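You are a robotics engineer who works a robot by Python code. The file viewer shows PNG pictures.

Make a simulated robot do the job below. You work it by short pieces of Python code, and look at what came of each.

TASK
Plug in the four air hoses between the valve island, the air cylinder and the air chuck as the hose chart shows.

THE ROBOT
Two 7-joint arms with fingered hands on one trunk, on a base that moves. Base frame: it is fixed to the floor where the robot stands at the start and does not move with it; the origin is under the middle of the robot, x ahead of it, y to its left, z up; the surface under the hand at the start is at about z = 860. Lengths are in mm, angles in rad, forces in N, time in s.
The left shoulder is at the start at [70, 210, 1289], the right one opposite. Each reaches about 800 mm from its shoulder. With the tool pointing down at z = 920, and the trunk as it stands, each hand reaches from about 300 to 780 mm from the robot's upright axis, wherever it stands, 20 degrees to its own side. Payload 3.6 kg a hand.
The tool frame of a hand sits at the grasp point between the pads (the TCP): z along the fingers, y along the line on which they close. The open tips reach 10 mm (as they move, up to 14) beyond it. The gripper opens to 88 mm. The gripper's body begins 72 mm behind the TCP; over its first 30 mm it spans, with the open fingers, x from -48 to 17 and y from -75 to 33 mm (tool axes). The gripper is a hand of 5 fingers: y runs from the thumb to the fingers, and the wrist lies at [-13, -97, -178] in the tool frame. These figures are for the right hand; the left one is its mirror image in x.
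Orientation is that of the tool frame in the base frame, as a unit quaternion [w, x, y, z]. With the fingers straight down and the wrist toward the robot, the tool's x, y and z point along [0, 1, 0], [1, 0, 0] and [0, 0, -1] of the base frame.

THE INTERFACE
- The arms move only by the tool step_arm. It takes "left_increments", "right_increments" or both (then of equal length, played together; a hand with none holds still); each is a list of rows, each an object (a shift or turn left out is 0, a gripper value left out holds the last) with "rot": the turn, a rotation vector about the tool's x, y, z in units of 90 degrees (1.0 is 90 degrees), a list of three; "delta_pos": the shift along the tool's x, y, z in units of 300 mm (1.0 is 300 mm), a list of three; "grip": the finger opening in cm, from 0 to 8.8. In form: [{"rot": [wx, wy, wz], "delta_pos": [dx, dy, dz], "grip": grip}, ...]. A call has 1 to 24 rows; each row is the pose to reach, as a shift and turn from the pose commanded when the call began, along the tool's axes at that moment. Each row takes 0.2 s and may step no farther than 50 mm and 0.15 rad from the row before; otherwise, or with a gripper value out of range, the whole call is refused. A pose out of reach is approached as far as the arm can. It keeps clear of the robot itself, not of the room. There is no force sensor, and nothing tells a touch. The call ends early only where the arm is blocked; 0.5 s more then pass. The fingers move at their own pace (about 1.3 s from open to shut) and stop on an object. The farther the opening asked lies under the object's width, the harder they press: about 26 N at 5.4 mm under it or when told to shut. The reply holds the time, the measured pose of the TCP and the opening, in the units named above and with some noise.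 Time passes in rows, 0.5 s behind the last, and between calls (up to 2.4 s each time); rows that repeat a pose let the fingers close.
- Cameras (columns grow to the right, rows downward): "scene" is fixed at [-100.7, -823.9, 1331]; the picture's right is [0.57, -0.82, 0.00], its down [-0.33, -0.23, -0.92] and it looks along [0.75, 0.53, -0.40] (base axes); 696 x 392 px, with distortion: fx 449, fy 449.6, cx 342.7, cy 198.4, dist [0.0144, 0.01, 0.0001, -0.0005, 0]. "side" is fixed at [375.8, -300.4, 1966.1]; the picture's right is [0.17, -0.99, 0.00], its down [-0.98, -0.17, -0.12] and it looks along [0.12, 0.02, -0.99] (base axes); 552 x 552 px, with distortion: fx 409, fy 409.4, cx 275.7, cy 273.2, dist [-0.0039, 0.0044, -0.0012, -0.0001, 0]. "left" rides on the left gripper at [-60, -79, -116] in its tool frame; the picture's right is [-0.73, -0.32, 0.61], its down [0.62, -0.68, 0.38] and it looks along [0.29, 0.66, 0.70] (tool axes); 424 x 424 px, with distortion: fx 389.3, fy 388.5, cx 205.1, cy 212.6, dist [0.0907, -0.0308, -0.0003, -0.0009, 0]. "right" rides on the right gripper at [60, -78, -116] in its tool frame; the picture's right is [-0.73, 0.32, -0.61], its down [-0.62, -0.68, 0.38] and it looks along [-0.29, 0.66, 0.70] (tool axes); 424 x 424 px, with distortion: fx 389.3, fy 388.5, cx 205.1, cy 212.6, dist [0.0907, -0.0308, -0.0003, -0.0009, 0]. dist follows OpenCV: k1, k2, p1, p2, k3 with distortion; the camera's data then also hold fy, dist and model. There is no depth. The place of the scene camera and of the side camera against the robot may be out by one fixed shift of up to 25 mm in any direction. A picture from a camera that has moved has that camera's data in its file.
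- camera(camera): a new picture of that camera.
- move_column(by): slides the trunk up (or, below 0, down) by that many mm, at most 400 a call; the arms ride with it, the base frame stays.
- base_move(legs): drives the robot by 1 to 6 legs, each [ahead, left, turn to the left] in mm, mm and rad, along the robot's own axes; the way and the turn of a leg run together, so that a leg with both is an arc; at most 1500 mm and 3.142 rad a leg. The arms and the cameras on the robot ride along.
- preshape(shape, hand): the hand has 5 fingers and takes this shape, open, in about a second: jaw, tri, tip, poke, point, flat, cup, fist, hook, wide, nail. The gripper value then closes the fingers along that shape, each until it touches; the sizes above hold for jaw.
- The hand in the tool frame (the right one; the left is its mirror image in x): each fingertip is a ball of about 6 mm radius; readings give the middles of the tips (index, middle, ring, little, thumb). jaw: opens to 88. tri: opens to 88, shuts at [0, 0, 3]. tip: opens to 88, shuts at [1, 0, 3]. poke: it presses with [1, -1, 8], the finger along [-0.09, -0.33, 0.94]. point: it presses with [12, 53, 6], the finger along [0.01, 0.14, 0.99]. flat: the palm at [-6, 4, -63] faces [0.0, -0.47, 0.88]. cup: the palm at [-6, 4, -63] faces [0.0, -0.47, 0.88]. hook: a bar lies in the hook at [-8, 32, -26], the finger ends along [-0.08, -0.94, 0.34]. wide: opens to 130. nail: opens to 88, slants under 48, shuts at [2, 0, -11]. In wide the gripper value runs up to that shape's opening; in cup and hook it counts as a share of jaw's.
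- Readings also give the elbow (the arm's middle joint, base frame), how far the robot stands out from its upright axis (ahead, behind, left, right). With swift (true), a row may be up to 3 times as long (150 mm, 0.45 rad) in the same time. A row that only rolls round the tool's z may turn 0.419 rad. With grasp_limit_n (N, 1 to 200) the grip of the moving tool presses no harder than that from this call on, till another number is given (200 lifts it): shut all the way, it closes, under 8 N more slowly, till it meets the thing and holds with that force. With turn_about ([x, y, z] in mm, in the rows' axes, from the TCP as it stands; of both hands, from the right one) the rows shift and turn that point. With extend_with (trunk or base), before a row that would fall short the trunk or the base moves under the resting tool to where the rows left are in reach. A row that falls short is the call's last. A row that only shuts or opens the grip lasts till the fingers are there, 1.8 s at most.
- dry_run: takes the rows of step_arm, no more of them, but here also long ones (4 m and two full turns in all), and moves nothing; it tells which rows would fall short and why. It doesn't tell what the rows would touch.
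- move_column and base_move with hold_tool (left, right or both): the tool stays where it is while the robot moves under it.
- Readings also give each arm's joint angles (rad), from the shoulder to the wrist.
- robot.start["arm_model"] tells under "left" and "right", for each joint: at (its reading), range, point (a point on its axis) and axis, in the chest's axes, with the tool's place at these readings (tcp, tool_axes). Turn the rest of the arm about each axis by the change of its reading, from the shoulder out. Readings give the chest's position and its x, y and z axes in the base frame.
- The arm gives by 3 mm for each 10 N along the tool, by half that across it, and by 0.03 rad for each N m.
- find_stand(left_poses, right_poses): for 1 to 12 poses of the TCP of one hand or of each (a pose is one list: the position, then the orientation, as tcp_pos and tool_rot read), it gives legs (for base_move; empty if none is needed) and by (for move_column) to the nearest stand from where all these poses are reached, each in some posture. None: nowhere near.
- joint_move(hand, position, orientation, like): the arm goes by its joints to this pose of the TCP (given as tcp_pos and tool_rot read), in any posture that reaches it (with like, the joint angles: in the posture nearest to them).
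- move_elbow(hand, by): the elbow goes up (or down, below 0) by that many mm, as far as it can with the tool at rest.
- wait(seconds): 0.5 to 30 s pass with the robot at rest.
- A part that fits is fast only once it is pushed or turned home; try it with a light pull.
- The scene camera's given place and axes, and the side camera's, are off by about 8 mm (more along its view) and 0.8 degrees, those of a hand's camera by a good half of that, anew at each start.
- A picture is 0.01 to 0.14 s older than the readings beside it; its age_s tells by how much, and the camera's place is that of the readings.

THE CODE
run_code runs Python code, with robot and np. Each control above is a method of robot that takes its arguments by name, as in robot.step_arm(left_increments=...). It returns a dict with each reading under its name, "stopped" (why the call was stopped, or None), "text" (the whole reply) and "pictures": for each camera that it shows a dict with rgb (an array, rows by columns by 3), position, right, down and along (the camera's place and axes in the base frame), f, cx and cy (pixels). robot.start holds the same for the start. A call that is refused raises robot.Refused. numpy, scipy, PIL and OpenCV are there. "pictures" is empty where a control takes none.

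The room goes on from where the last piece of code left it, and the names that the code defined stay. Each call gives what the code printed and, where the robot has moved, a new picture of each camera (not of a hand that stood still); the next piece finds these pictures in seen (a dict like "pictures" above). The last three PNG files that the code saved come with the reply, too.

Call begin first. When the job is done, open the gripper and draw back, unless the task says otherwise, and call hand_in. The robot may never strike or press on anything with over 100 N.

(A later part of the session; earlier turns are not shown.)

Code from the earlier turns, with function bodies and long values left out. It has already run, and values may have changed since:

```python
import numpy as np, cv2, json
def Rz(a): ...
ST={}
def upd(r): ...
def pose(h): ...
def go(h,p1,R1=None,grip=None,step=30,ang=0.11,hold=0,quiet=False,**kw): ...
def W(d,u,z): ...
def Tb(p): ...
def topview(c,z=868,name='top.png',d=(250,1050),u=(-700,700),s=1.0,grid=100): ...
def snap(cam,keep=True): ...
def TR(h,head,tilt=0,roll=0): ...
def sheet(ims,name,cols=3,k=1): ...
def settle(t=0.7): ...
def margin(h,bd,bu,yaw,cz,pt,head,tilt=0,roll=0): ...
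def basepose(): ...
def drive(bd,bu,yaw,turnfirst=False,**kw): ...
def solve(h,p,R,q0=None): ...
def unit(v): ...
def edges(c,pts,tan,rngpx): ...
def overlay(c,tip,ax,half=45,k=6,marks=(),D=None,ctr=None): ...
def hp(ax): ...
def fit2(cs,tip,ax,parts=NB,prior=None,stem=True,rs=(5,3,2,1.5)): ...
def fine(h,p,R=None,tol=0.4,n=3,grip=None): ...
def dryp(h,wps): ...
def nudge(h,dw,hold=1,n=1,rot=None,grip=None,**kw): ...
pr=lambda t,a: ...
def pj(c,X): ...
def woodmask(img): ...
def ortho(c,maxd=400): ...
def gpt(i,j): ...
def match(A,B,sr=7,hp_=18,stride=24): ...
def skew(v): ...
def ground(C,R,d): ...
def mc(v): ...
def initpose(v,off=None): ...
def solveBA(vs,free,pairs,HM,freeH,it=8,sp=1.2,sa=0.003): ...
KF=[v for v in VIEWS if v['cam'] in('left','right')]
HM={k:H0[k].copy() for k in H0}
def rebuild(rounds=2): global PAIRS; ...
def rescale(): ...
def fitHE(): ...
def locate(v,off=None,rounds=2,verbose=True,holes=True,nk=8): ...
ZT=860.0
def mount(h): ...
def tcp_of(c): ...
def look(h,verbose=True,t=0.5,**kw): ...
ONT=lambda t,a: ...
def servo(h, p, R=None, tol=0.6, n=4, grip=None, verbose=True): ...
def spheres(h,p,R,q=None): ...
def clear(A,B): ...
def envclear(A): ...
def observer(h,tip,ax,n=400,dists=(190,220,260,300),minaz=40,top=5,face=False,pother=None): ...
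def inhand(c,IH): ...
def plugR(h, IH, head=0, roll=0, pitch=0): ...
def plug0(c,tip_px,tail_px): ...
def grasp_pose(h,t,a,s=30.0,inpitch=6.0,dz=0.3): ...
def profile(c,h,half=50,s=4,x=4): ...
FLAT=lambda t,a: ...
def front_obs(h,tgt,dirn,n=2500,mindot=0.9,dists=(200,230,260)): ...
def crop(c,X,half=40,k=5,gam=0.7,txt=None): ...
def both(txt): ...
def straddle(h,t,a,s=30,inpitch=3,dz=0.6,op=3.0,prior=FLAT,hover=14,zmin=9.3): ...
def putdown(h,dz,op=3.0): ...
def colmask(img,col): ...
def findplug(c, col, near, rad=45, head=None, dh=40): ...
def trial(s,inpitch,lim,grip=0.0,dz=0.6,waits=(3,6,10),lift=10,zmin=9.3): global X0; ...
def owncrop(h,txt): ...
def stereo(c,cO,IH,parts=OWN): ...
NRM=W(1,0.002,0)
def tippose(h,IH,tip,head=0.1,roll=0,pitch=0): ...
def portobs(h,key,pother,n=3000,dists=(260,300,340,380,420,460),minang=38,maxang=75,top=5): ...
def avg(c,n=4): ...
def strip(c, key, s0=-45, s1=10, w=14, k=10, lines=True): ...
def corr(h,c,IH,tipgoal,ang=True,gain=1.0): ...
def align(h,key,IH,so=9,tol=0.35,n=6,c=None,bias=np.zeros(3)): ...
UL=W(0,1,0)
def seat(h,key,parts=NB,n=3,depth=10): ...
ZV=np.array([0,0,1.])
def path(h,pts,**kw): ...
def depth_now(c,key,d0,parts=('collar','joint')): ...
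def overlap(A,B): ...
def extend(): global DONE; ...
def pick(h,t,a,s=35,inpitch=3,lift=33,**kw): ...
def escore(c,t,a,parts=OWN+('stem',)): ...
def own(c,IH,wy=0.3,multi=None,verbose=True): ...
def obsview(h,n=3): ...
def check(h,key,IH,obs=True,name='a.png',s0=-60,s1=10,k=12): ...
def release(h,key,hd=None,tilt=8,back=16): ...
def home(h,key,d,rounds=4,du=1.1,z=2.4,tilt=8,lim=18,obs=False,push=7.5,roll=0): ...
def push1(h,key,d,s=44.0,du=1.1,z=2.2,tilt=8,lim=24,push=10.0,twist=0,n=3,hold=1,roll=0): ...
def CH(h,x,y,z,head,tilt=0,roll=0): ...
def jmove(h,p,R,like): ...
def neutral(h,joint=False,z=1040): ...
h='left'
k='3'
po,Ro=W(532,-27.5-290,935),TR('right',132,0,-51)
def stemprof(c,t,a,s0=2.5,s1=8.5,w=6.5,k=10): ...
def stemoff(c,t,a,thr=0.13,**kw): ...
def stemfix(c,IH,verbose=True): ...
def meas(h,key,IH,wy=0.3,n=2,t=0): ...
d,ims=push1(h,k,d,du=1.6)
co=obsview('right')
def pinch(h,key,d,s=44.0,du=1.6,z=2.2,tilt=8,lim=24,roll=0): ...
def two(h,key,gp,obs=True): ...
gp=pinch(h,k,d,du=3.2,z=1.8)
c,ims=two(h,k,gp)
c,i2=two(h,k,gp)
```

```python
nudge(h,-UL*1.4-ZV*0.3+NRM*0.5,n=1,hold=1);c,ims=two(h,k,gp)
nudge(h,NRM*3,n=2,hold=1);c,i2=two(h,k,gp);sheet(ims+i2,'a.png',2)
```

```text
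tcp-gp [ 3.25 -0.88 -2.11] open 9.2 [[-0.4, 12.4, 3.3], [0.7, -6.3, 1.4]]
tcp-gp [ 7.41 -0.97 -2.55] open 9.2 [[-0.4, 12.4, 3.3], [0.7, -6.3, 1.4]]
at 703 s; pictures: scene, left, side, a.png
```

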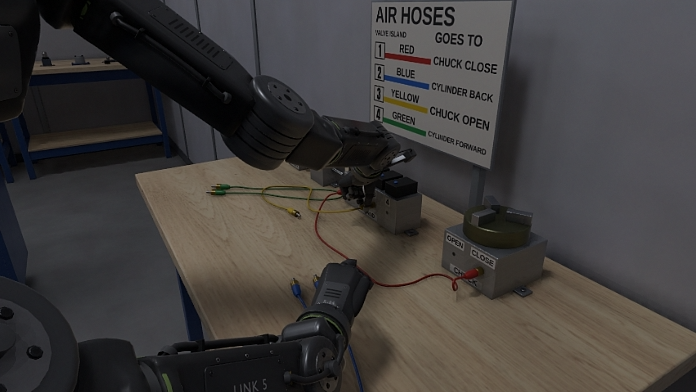

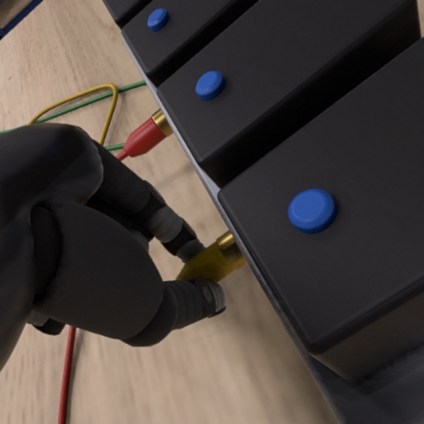

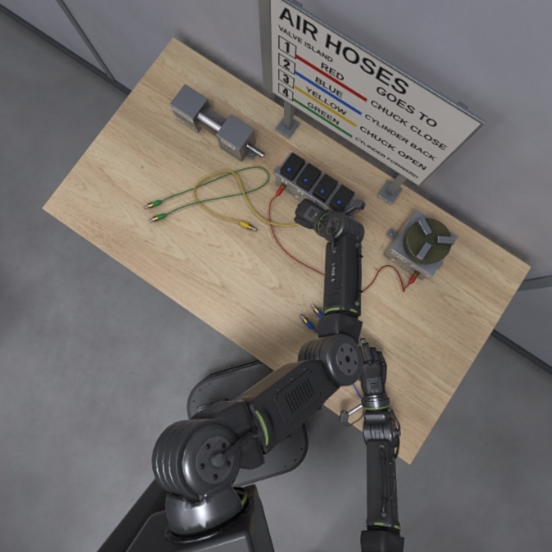

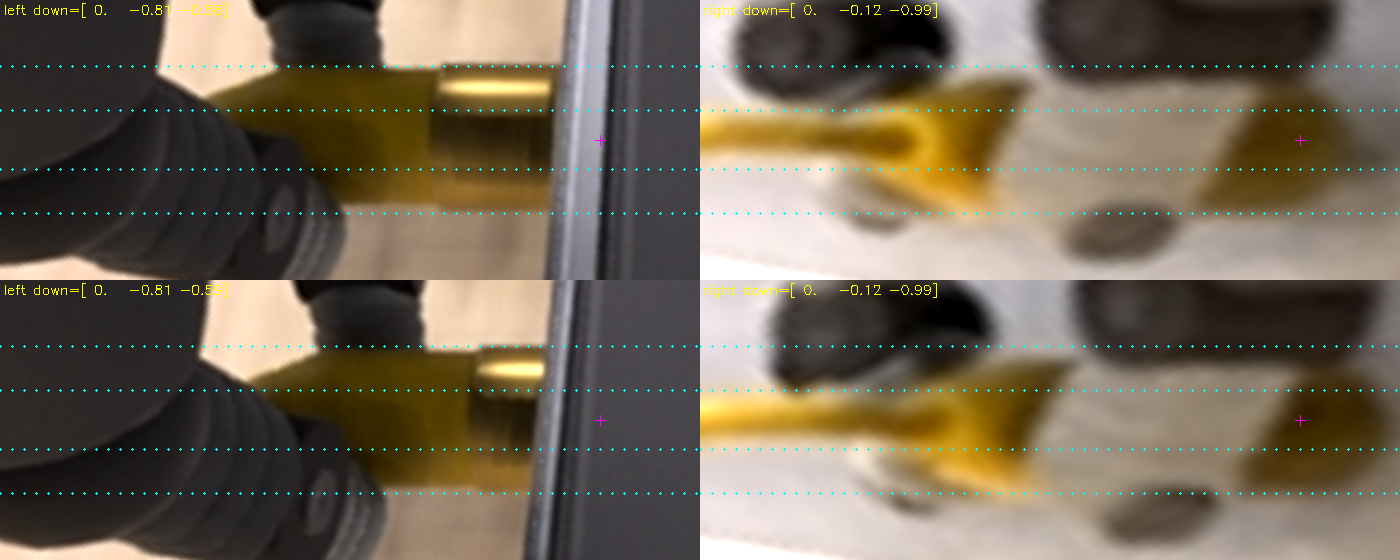

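```python
def letgo(h,key,unload=3.5,d0=14.6):
    nudge(h,-NRM*unload,hold=0);nudge(h,[0,0,0],grip=2.6,hold=0,grasp_limit_n=200)
    nudge(h,-NRM*17+ZV*6,n=3,hold=1)
    v=avg(snap(h,False),2);c=locate(v,verbose=False);d=depth_now(c,key,d0,('collar','joint','body'));return d,strip(c,key,-60,10,14,10)
nudge(h,NRM*0.8,hold=1)
d,im=letgo(h,k,4.0);sheet([im],'a.png',1)
```

```text
depth 15.03 [ 0.3 -0.2] e 0.05
at 707 s; pictures: scene, left, side, a.png
```

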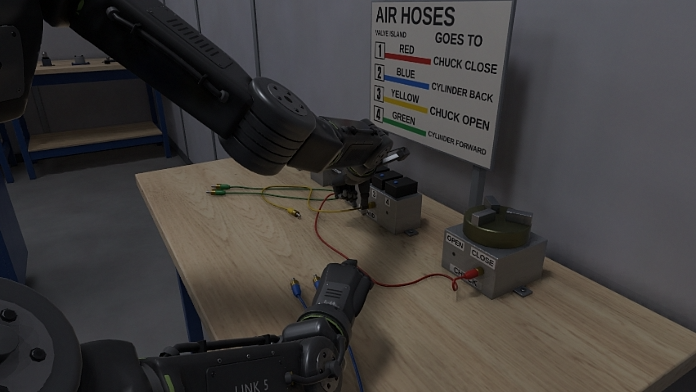

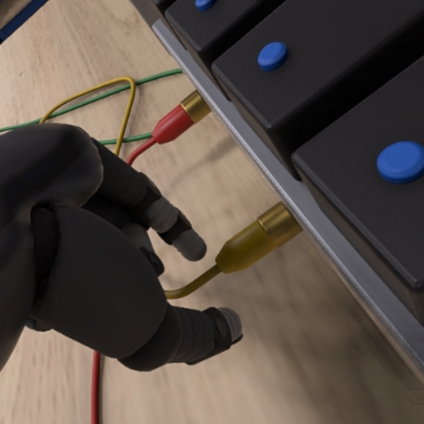

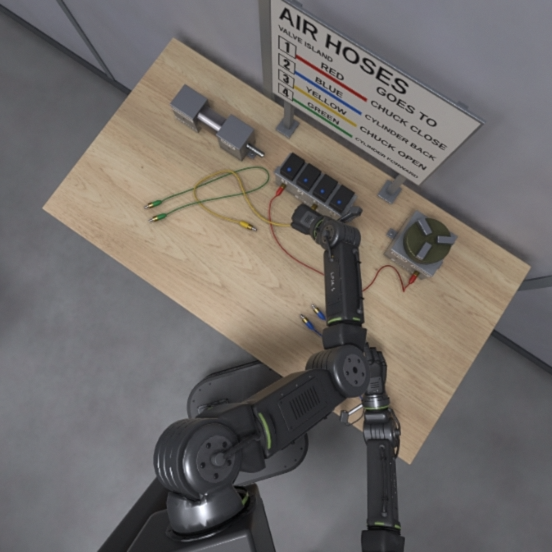

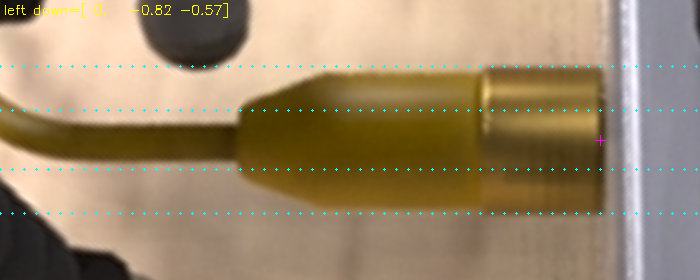

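```python
nudge(h,-NRM*15+ZV*40,n=3,hold=0)
upd(robot.preshape(shape='tri',hand=h));nudge(h,[0,0,0],grip=2.8,hold=0,grasp_limit_n=200)
go('right',W(450,-450,1000),Ro,quiet=True);neutral('right')
pL,RL=W(625,125,935),TR('left',-85,3)
print(dryp(h,[(pL,RL)]));go(h,pL,RL)
v,c=look(h);KF.append(v)
Y2=findplug(c,'yellow',W(638,98,867),30,-84)
sv=snap('side',False); topview(sv,z=870,name='top.png',d=(350,950),u=(-650,650),s=1.0)
sheet([overlay(c,*Y2,66,4)],'a.png',1)
```

```text
right at [ 219.4 -596.5  997.7] err [-3.47 -0.41 -2.3 ] [-0.21 -0.07 -0.03] open 19.7 q [ 0.88  0.49 -1.71  1.45  0.4   0.52  0.48]
every row is in reach
right at [ -93.1 -770.5 1041.2] err [ 0.07 -0.72  1.2 ] [ 0.47 -0.03 -0.03] open 19.7 q [-0.33  0.36  0.03  2.28  0.03 -0.89  0.38]
every row is in reach
left at [ 622.8 -142.   936.4] err [2.24 3.44 1.4 ] [0.07 0.14 0.28] open 27.3 q [ 0.19  0.22  1.61  1.57  0.31 -1.38 -0.84]
loc n 504 e 0.74 holes [] 0.00 dC [-0.98  0.86 -0.18] dR [-0.04  0.03  0.06]
found 27.2 [640.52  72.42 867.83] (np.float64(-81.4), np.float64(1.2)) e 0.12
at 720 s; pictures: scene, right, left, side, top.png, a.png
```

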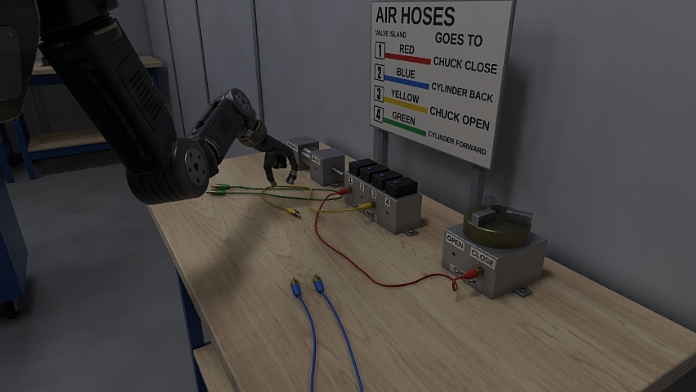

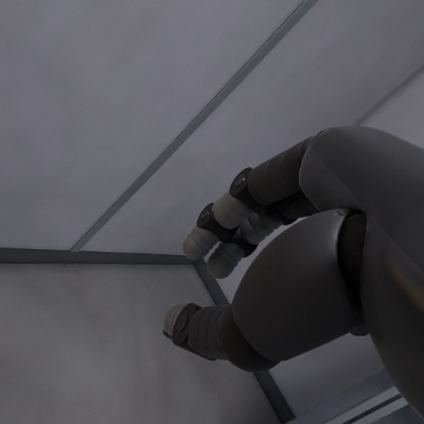

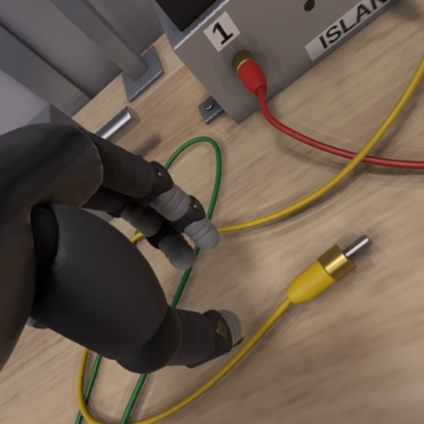

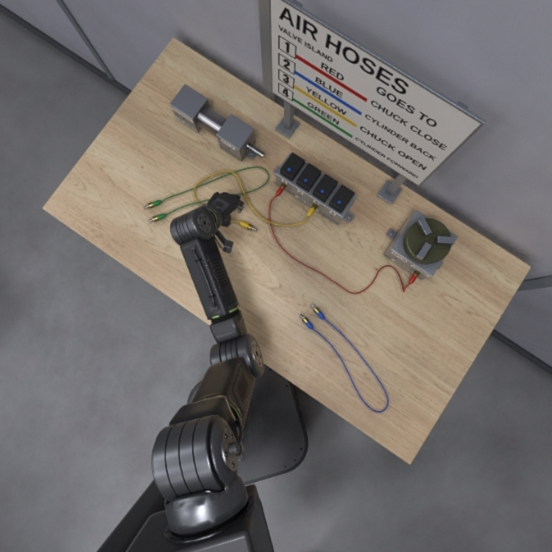

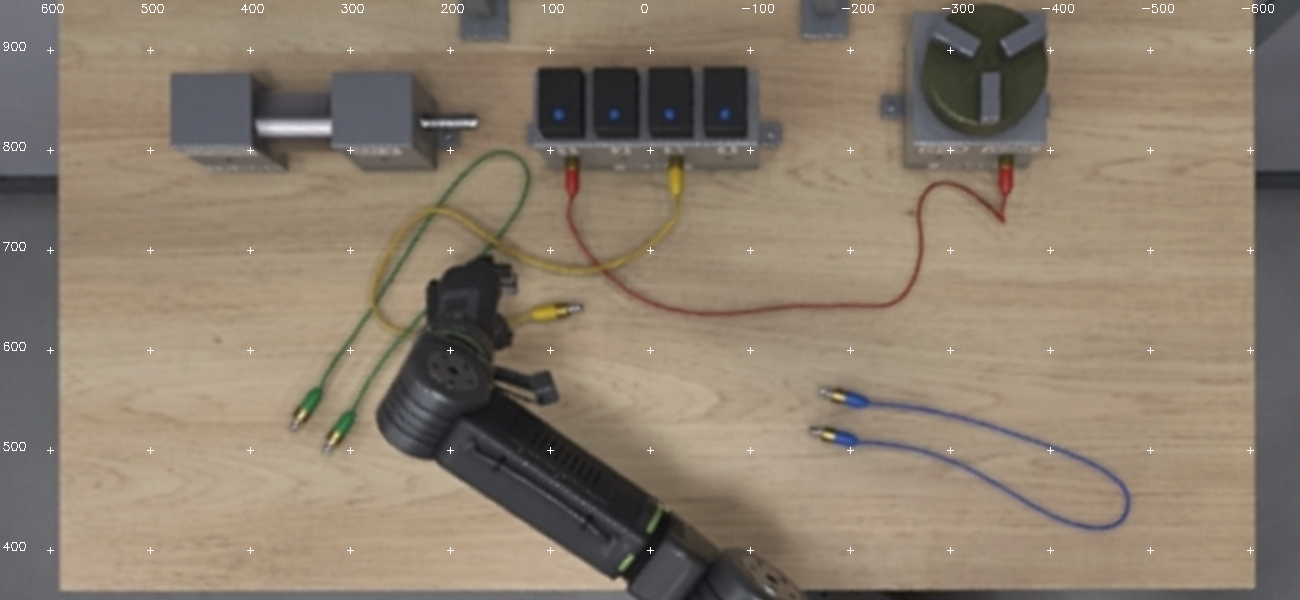

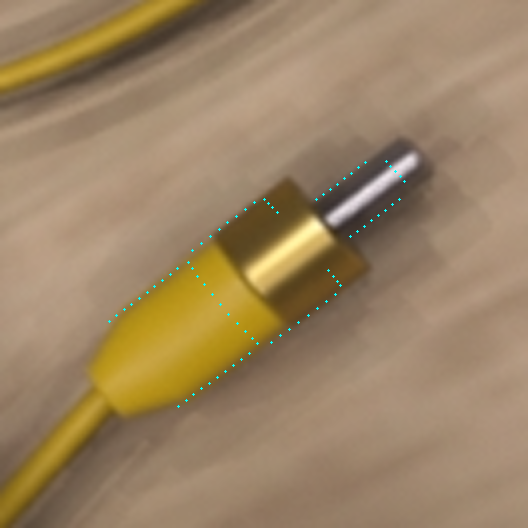

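```python
t,a=plug0(c,(370,240),(290,298));Y2=fit2([c],t,a,prior=FLAT,stem=False);print(Tb(Y2[0]),hp(Y2[1]),Y2[2])
g,R=grasp_pose(h,Y2[0],Y2[1],35,3,1.0)
print(dryp(h,[(g+[0,0,20],R),(g,R),(g+[0,0,35],R),(W(620,-20,905),TR('left',-60,3))]))
upd(robot.move_elbow(hand='left',by=60));print(ST['left_joint angles'],Tb(ST['left_elbow']))
def pickL(h,t,a,s=35,inpitch=3,lift=33,zmin=10.0,op=2.8):
    out=straddle(h,t,a,s=s,inpitch=inpitch,dz=1.0,zmin=zmin,op=op)
    if not out:return None
    IH,v,c=out;ims=[overlay(c,*inhand(c,IH),66,3)]
    if abs(abs(IH['t'][0])-s)>1.8:print('axial off');return None
    nudge(h,[0,0,0],grip=0.0,hold=4,grasp_limit_n=4)
    ims.append(owncrop(h,'closed'))
    nudge(h,[0,0,lift],n=4,hold=0)
    v=snap(h,False);c=locate(v,verbose=False);IH=stemfix(c,own(c,IH,wy=0.3));ims.append(overlay(c,*inhand(c,IH),66,3))
    print('opening',ST[h+'_opening']);return IH,ims
out=pickL(h,Y2[0],Y2[1],inpitch=4)
if out:IH,ims=out;sheet(ims,'a.png',3)
```

```text
[641.22  68.27 867.81] (np.float64(-81.3), np.float64(1.1)) 0.09621006934377739
every row is in reach
[-0.579, 0.433, 1.0, 1.567, 0.822, -0.93, -0.11] [ 243.92   71.49 1137.3 ]
left at [ 621.9 -166.1  896.4] err [0.51 3.88 0.4 ] [-0.05  0.02 -0.39] open 27.3 q [-0.48  0.39  0.93  1.48  0.74 -0.85 -0.07]
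hover: plug [641.26  68.19 868.03] (np.float64(-81.2), np.float64(1.5)) e 0.07 moved 0.1
down: tcp [635.7  103.66 870.95] err [ 0.2  -0.72 -0.95] plug in hand [-35.32   0.01   6.37] [-1.    0.    0.07] e 0.09
closed 10.0 [[-8.4, 8.5, 3.9], [6.9, 10.5, 3.0], [0.9, -14.1, 1.5]]
own [-34.52  -4.19   5.  ] [-0.993, -0.121, 0.004] grip pt [0.  0.  4.9] score 0.73
  stem off -0.10 width 5.96
opening 8.3
at 734 s; pictures: scene, left, side, a.png
```

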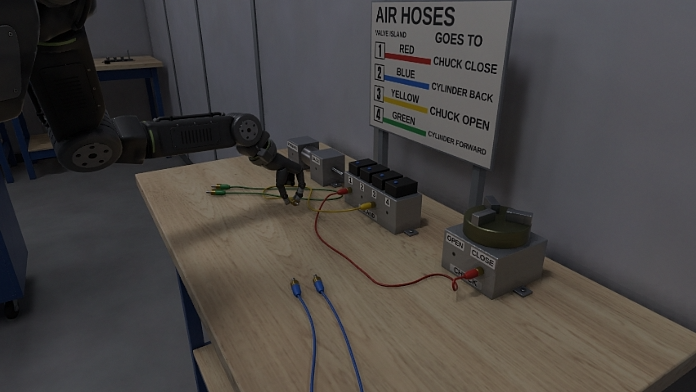

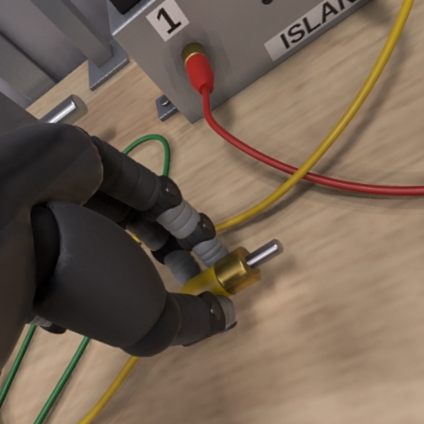

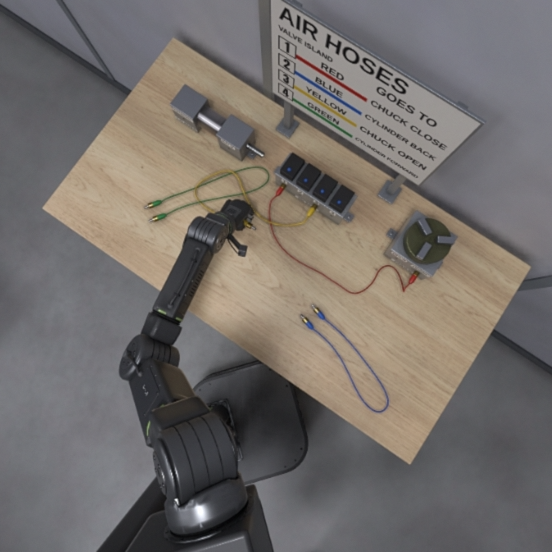

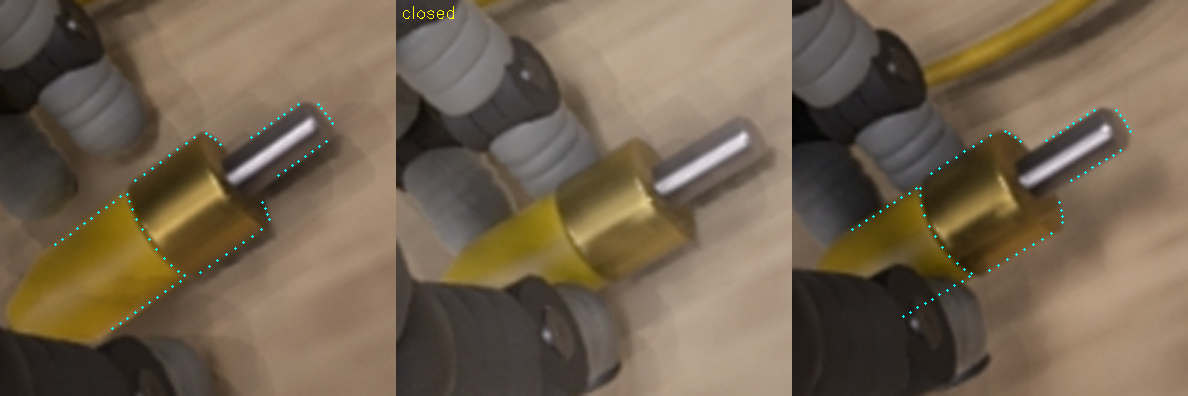

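```python
settle(2.5);c,IH,t,a=meas(h,'O',IH);ims=[overlay(c,t,a,66,3)];print(ST['left_opening'],ST['left_fingertips'])
p1,R1=W(615,-20,900),plugR(h,IH,-75)
print(dryp(h,[(p1,R1)]))
go(h,p1,R1,step=15,ang=0.08)
c,IH,t,a=meas(h,'O',IH,t=0.5);ims.append(overlay(c,t,a,66,3));sheet(ims,'a.png',3);print(ST['left_opening'])
```

```text
own [-35.2   -2.55   5.05] [-0.997, -0.074, 0.004] grip pt [0.  0.1 4.9] score 0.71
  stem off -0.12 width 6.03
  tip-hole [-140.31  347.09   -2.85] head/pitch [-85.5   5.7] n 515
9.0 [[-8.1, 8.8, 2.3], [6.6, 9.1, 3.2], [20.9, -4.8, -52.0], [30.8, -4.4, -55.9], [-1.2, -14.3, 3.7]]
every row is in reach
left at [ 550.8 -271.5  901.6] err [-0.53  1.74  1.6 ] [ 0.25 -0.02  0.08] open 7.8 q [-0.42  0.22  0.64  1.86  0.08 -1.07  0.58]
own [-34.67  -4.72   5.71] [-0.991, -0.131, 0.006] grip pt [ 0.  -0.1  5.5] score 0.44
  stem off -0.31 width 5.71
  tip-hole [-159.54  227.17   -4.63] head/pitch [-77.8  -0.1] n 735
7.8
at 739 s; pictures: scene, left, side, a.png
```

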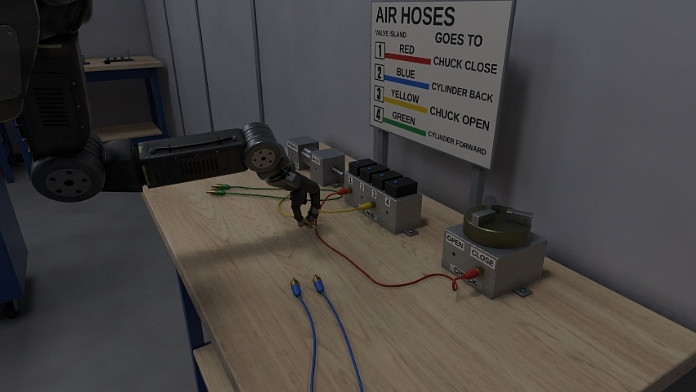

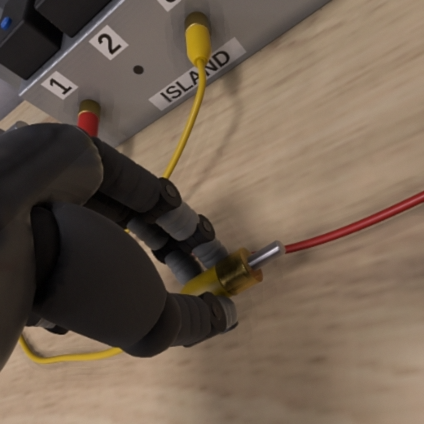

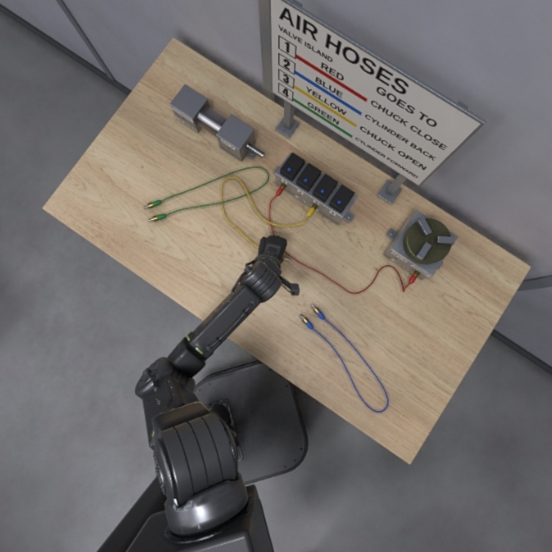

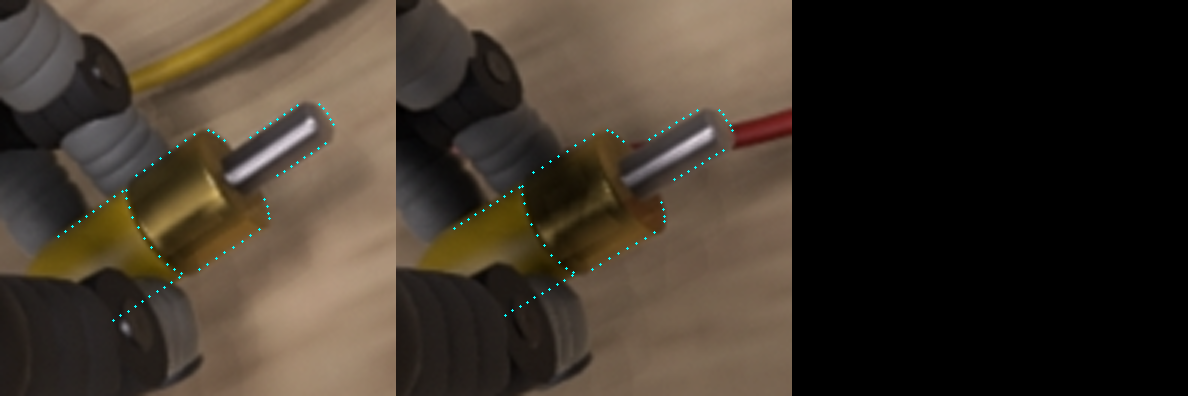

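```python
for hd in (0,10,20,30):
    print(hd,'L',margin('left',*basepose(),1370,np.array([575,-90,870]),hd+7,3),'R',[margin('right',66,bu,40,1370,np.array([575,-90,870]),hd,3) for bu in(-40,20)])
p1,R1=W(590,-70,895),plugR(h,IH,-40)
p2,R2=W(578,-88,885),plugR(h,IH,12)
print(dryp(h,[(p1,R1),(p2,R2),(p2-ZV*14,R2)]))
```

```text
0 L (np.float64(0.03), array([ 0.41, -0.37,  1.14,  1.61, -1.17, -1.3 ,  1.48])) R [None, (np.float64(0.0), array([ 0.29, -0.4 ,  0.94,  1.62, -1.12, -1.36,  1.51]))]
10 L (np.float64(0.13), array([ 1.17, -0.27,  2.17,  1.54, -1.97, -0.68,  1.65])) R [(np.float64(-0.0), array([ 0.21, -0.41,  0.71,  1.6 , -1.09, -1.4 ,  1.54])), (np.float64(0.04), array([ 0.16, -0.36,  0.79,  1.68, -0.99, -1.35,  1.42]))]
20 L (np.float64(0.23), array([ 1.23, -0.17,  2.26,  1.48, -2.13, -0.74,  1.87])) R [(np.float64(0.04), array([ 0.1 , -0.36,  0.59,  1.66, -0.98, -1.37,  1.43])), (np.float64(0.09), array([ 0.04, -0.31,  0.68,  1.74, -0.88, -1.32,  1.31]))]
30 L (np.float64(0.08), array([ 1.23,  1.  , -2.27,  1.41,  1.63, -1.22, -2.92])) R [(np.float64(0.09), array([ 0.01, -0.31,  0.5 ,  1.71, -0.88, -1.33,  1.32])), (np.float64(0.13), array([-0.06, -0.26,  0.6 ,  1.79, -0.76, -1.28,  1.21]))]
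left hand would fall short: row 14, 15, 16, 17, 18, 19, 20, 21, 22, 23, 24 (row 14: joint 6, 7 at its end (1 is at the shoulder); short by 4.0 mm and 0.122 rad; another posture of the arm reaches the last pose; with extend_with the robot looks for a place from which the rows are in reach)
at 739 s; pictures: scene, side
```

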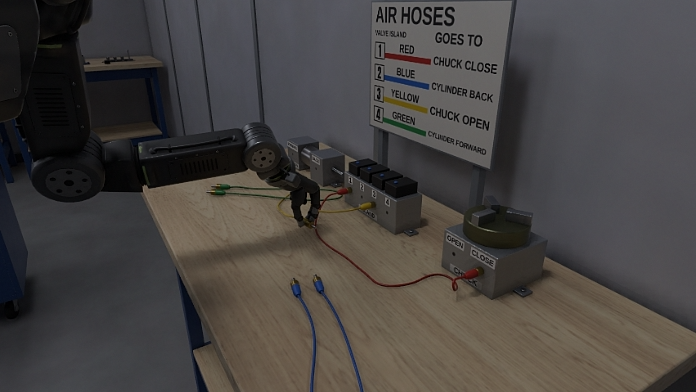

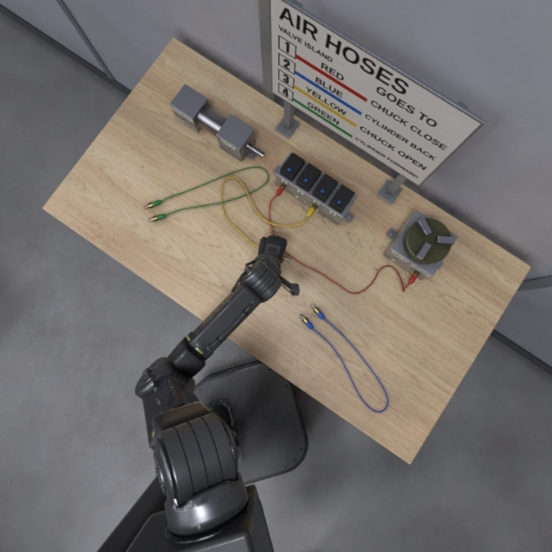

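```python
go(h,W(592,-35,885),plugR(h,IH,-72),step=12,ang=0.08,quiet=True)
c,IH,t,a=meas(h,'O',IH,t=0.5);zb=(t-a*25)[2]-ZT-7.4;print('height',zb)
putdown(h,zb-0.3,op=2.8)
v,c=look(h);t0=t.copy();t0[2]=ZT+7.8
Y2=findplug(c,'yellow',t0-a*30,15,hp(a)[0],20);sheet([overlay(c,*Y2,66,4)],'a.png',1)
```

```text
own [-34.63  -4.9    6.19] [-0.99, -0.133, 0.035] grip pt [ 0.  -0.2  5. ] score 0.39
  stem: no clean edges (np.float64(0.45257495147409643), np.float64(6.705135030929764))
  tip-hole [-179.04  210.13  -22.08] head/pitch [-72.7  -2.2] n 734
height 13.489883384861264
loc n 750 e 0.48 holes ['2'] 0.03 dC [-0.88  0.   -0.16] dR [-0.04 -0.05 -0.01]
found 27.5 [592.98 -74.69 867.9 ] (np.float64(-85.0), np.float64(1.1)) e 0.05
at 747 s; pictures: scene, left, side, a.png
```

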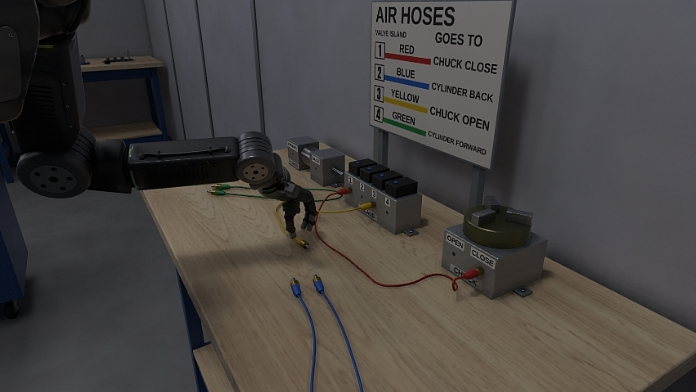

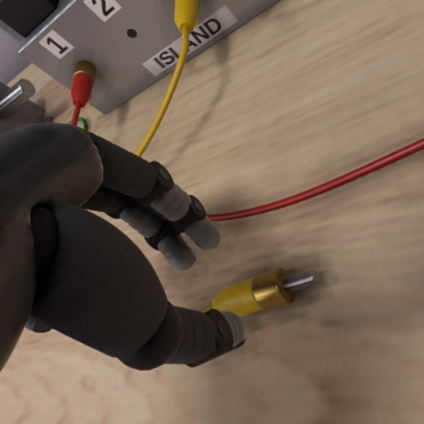

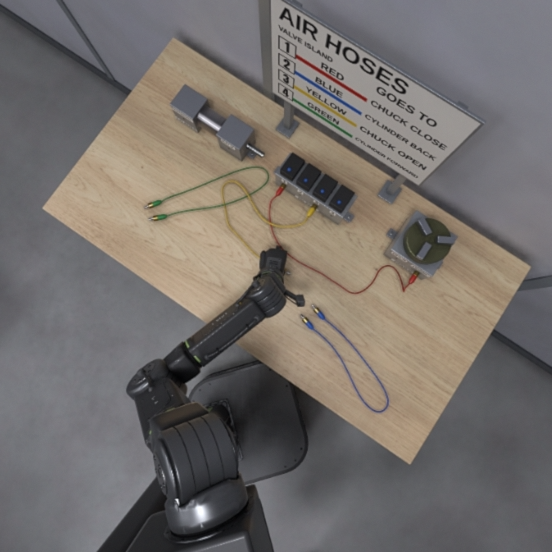

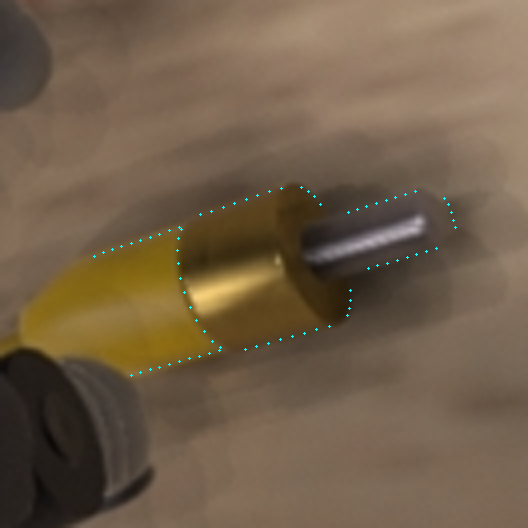

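```python
out=pickL(h,Y2[0],Y2[1],inpitch=1.5,zmin=9.0)
if out:IH,ims=out;sheet(ims,'a.png',3)
```

```text
hover: plug [593.24 -74.8  867.99] (np.float64(-84.6), np.float64(1.4)) e 0.07 moved 0.1
down: tcp [589.94 -40.2  870.18] err [ 0.01  0.32 -1.18] plug in hand [-34.69   0.32   3.74] [-1.    0.01  0.02] e 0.17
closed 6.8 [[-7.6, 5.2, 3.5], [6.7, 8.6, 2.4], [0.5, -15.6, 2.9]]
own [-34.48  -7.61   5.72] [-0.986, -0.152, 0.073] grip pt [ 0.  -2.3  3.2] score 0.48
  stem off -0.18 width 5.80
opening 6.1
at 759 s; pictures: scene, left, side, a.png
```

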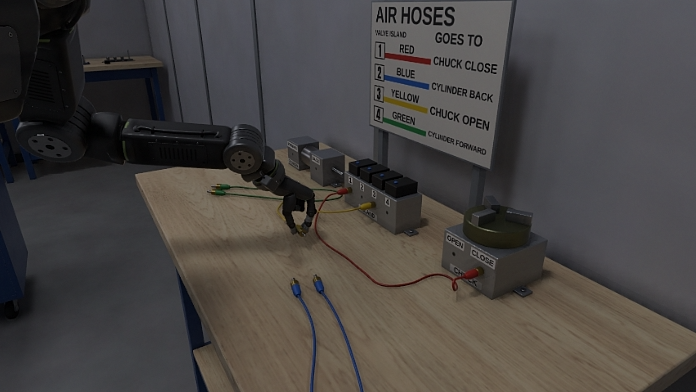

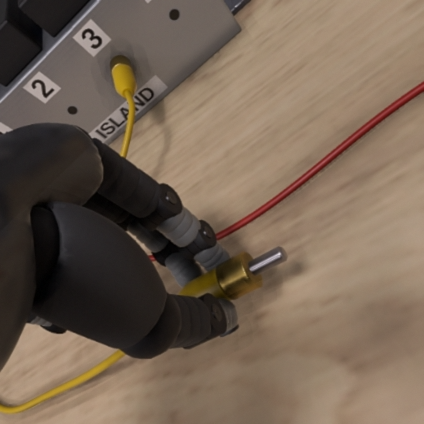

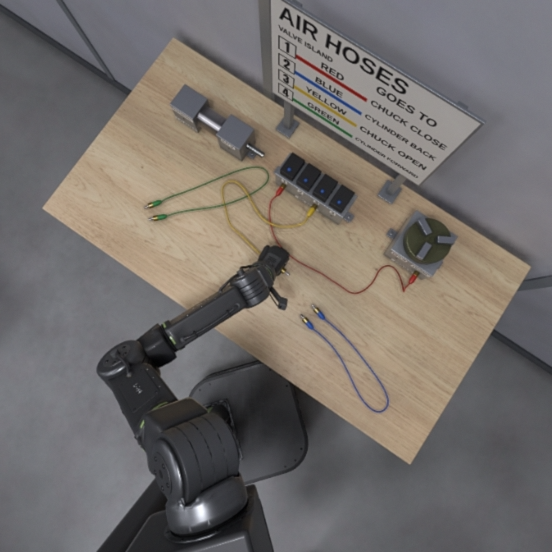

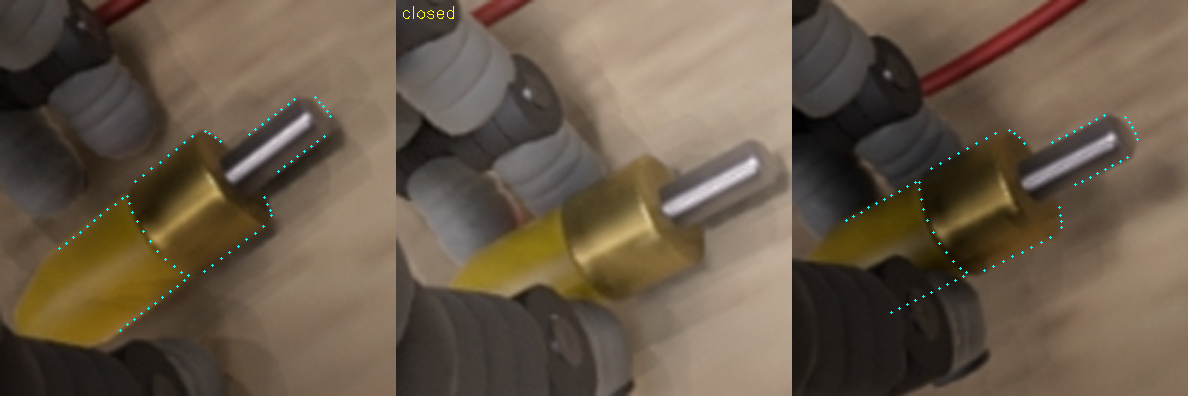

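```python
go(h,W(615,-50,908),plugR(h,IH,-75),step=12,ang=0.08,quiet=True)
drive(62,-500,-40,hold_tool='left')
print(ST['left_joint angles'],ST['left_opening'])
c,IH,t,a=meas(h,'O',IH,t=0.5);sheet([overlay(c,t,a,66,3)],'a.png',1)
```

```text
base [  63.91 -506.06  -40.24] L [617.84 -54.27 909.  ] R [ 230.81 -995.74 1042.1 ]
[-0.813, 0.611, 0.831, 1.353, 0.843, -0.618, 0.382] 6.1
own [-34.44  -8.     5.33] [-0.985, -0.163, 0.063] grip pt [ 0.  -2.3  3.1] score 0.43
  stem: no clean edges (np.float64(0.4268686764066556), np.float64(7.214368698792764))
  tip-hole [-157.07  190.76    4.14] head/pitch [-76.    0.6] n 731
at 767 s; pictures: scene, right, left, side, a.png
```

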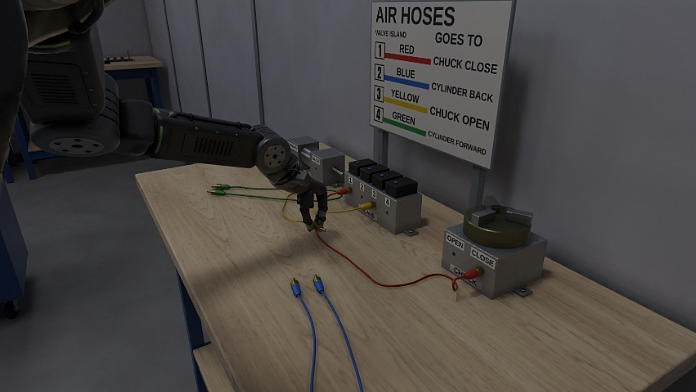

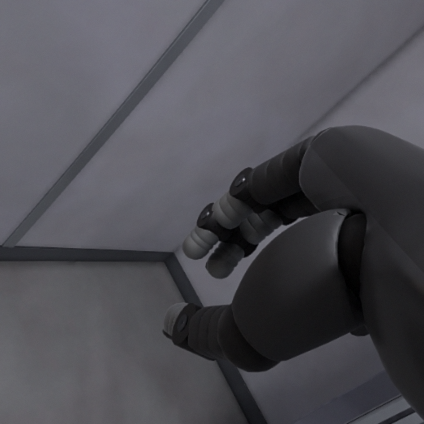

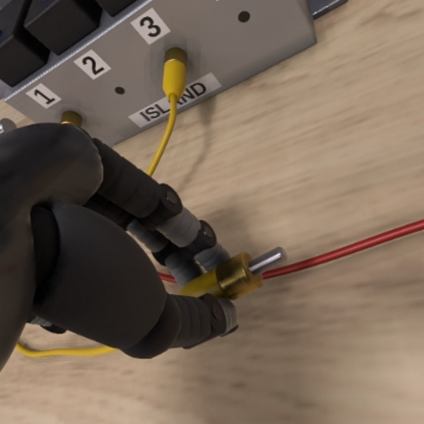

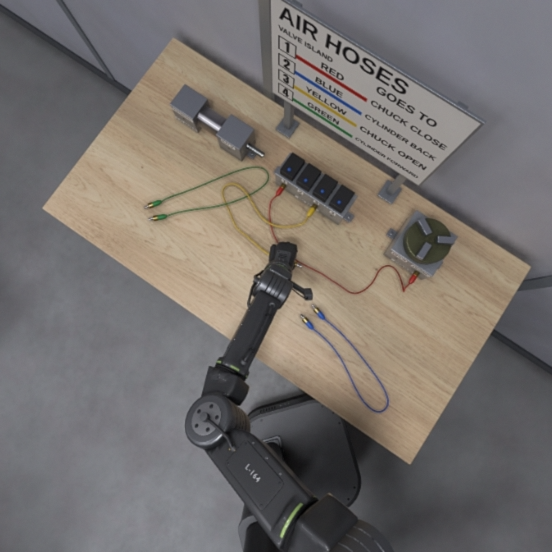

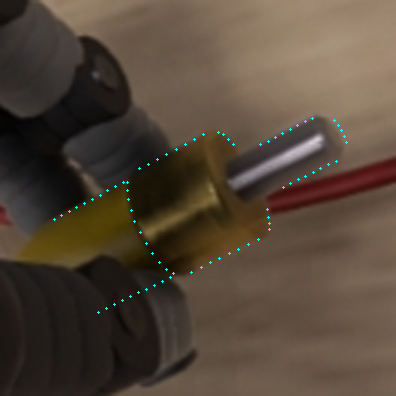

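```python
k='O'
p1,R1=W(625,-170,910),plugR(h,IH,-65)
p2,R2=W(645,-255,912),plugR(h,IH,-30)
p3,R3=tippose(h,IH,HM[k]-NRM*55)
print(dryp(h,[(p1,R1),(p2,R2),(p3,R3),(p3+NRM*65,R3)]))
go(h,p1,R1,step=12,ang=0.08,quiet=True);ims=[owncrop(h,'1')]
s1=topview(snap('side',False),z=865,name=None,d=(450,850),u=(-450,450))
go(h,p2,R2,step=12,ang=0.08,quiet=True);ims.append(owncrop(h,'2'))
s2=topview(snap('side',False),z=865,name=None,d=(450,850),u=(-450,450))
c,IH,t,a=meas(h,k,IH,t=0.5);ims.append(overlay(c,t,a,66,3));sheet(ims,'a.png',3);sheet([s1,s2],'top.png',1)
```

```text
every row is in reach
1 6.3 [[-7.6, 5.2, 3.5], [8.0, 9.2, 3.9], [0.3, -15.2, 3.6]]
2 5.7 [[-7.4, 5.8, 3.2], [8.0, 9.2, 3.9], [0.7, -15.2, 2.8]]
own [-35.09  -9.74   4.34] [-0.982, -0.163, 0.098] grip pt [ 0.  -3.9  0.8] score 0.45
  stem: no clean edges (np.float64(-0.5361864904008125), np.float64(5.0912672488390545))
  tip-hole [-104.21    0.4     9.53] head/pitch [-30.2  -2.2] n 939
at 772 s; pictures: scene, left, side, a.png, top.png
```

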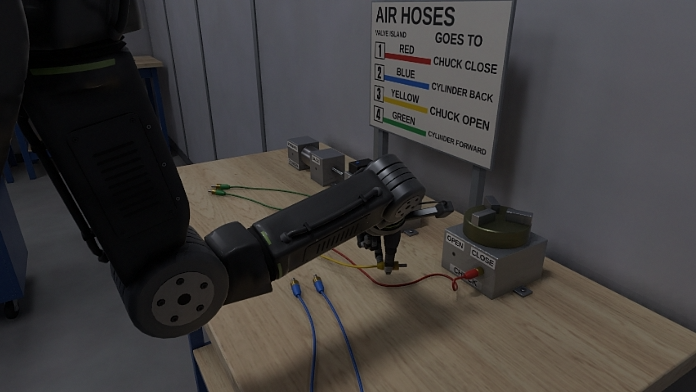

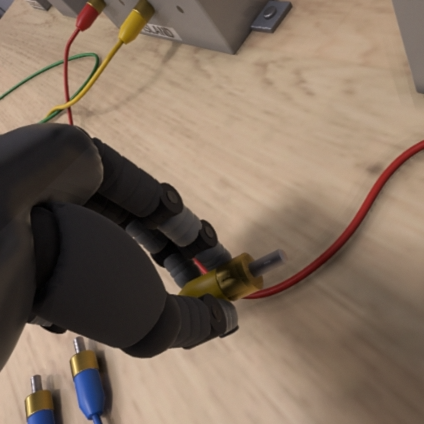

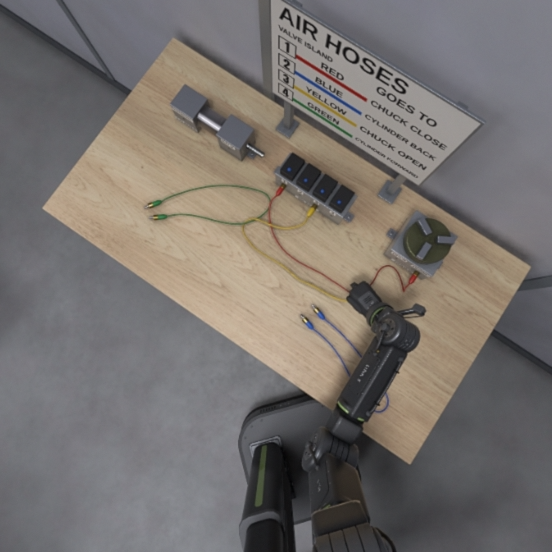

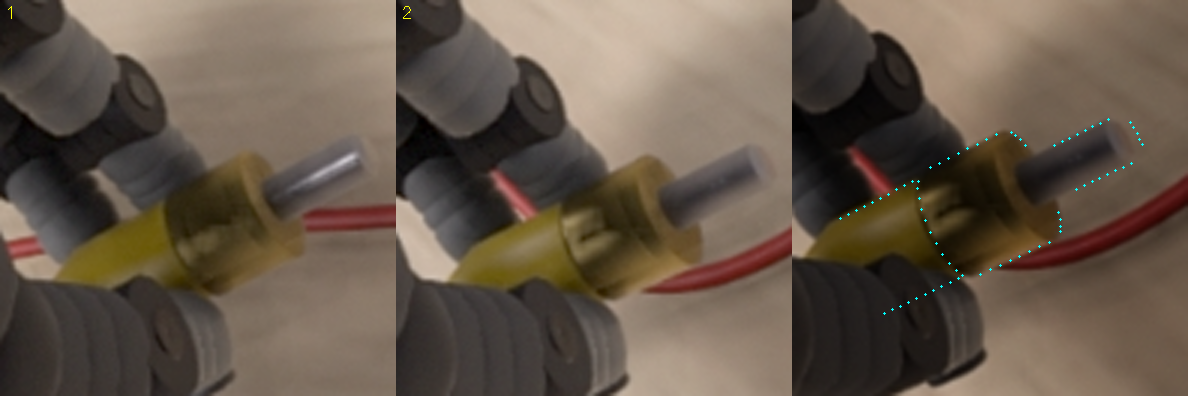

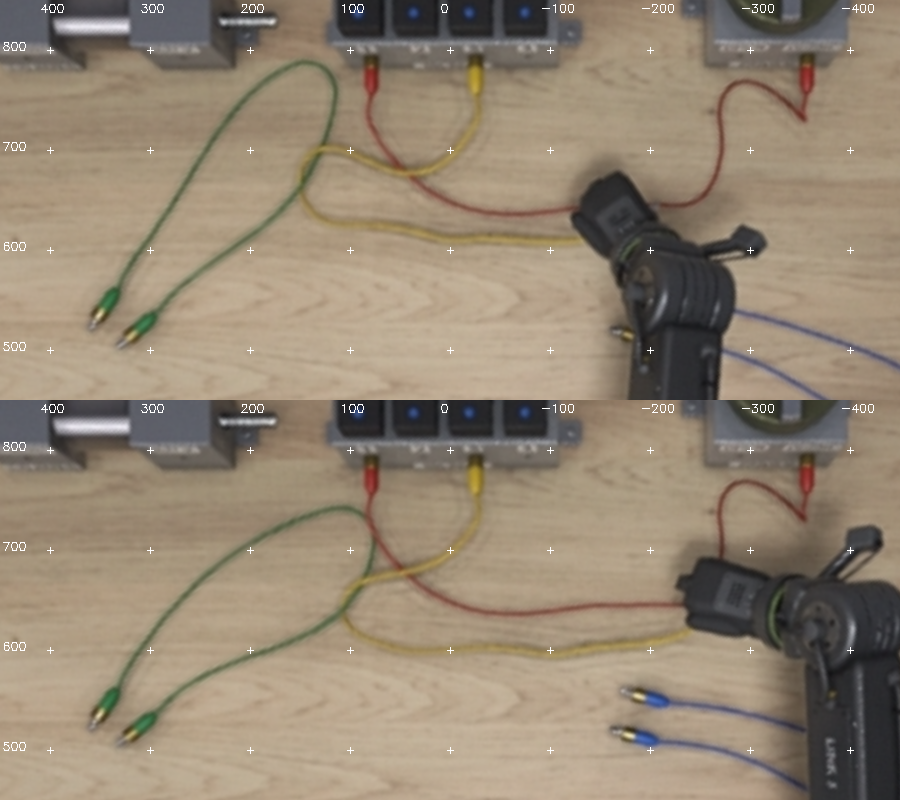

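```python
print(ST['left_joint angles'],Tb(ST['left_elbow']))
upd(robot.move_elbow(hand='left',by=50));print(ST['left_joint angles'],Tb(ST['left_elbow']))
p3,R3=tippose(h,IH,HM[k]-NRM*55);print(dryp(h,[(p3,R3),(p3+NRM*65,R3)]))
go(h,p3,R3,step=12,ang=0.08)
print(ST['left_joint angles'],Tb(ST['left_elbow']))
if ST['left_joint angles'][5]<-1.2:
    upd(robot.move_elbow(hand='left',by=60));print(ST['left_joint angles'],Tb(ST['left_elbow']))
c,IH,t,a=meas(h,k,IH,t=0.5);sheet([overlay(c,t,a,66,4)],'a.png',1)
po,Ro=W(532,-281-290,935),TR('right',132,0,-51)
print(dryp('right',[(W(450,-700,1000),Ro),(po,Ro)]))
A=spheres('right',po,Ro,solve('right',po,Ro)[1]);B=spheres('left',*pose('left'),np.array(ST['left_joint angles']));print(clear(A,B),envclear(A))
```

```text
[0.005, 0.091, 0.791, 1.684, -0.492, -1.415, 1.14] [ 299.11 -362.39 1069.1 ]
[0.546, -0.192, 1.421, 1.688, -0.862, -1.004, 0.613] [ 356.77 -517.11 1109.7 ]
every row is in reach
left at [ 511.7 -536.7  903. ] err [1.16 0.49 0.22] [ 0.16 -0.1  -0.18] open 5.7 q [ 0.6  -0.01  1.25  1.29 -1.19 -1.27  1.44]
[0.604, -0.012, 1.253, 1.293, -1.189, -1.269, 1.435] [ 406.17 -486.14 1121.8 ]
[0.934, -0.035, 1.723, 1.288, -1.611, -0.934, 1.377] [ 447.62 -529.34 1185.6 ]
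own [-34.84 -10.33   3.59] [-0.971, -0.235, 0.036] grip pt [ 0.  -1.9  2.3] score 0.43
  stem: no clean edges None
  tip-hole [-54.44  -1.29   1.31] head/pitch [-3.8  3.6] n 946
every row is in reach
113.94652889628509 53.14660195524914
at 777 s; pictures: scene, left, side, a.png
```

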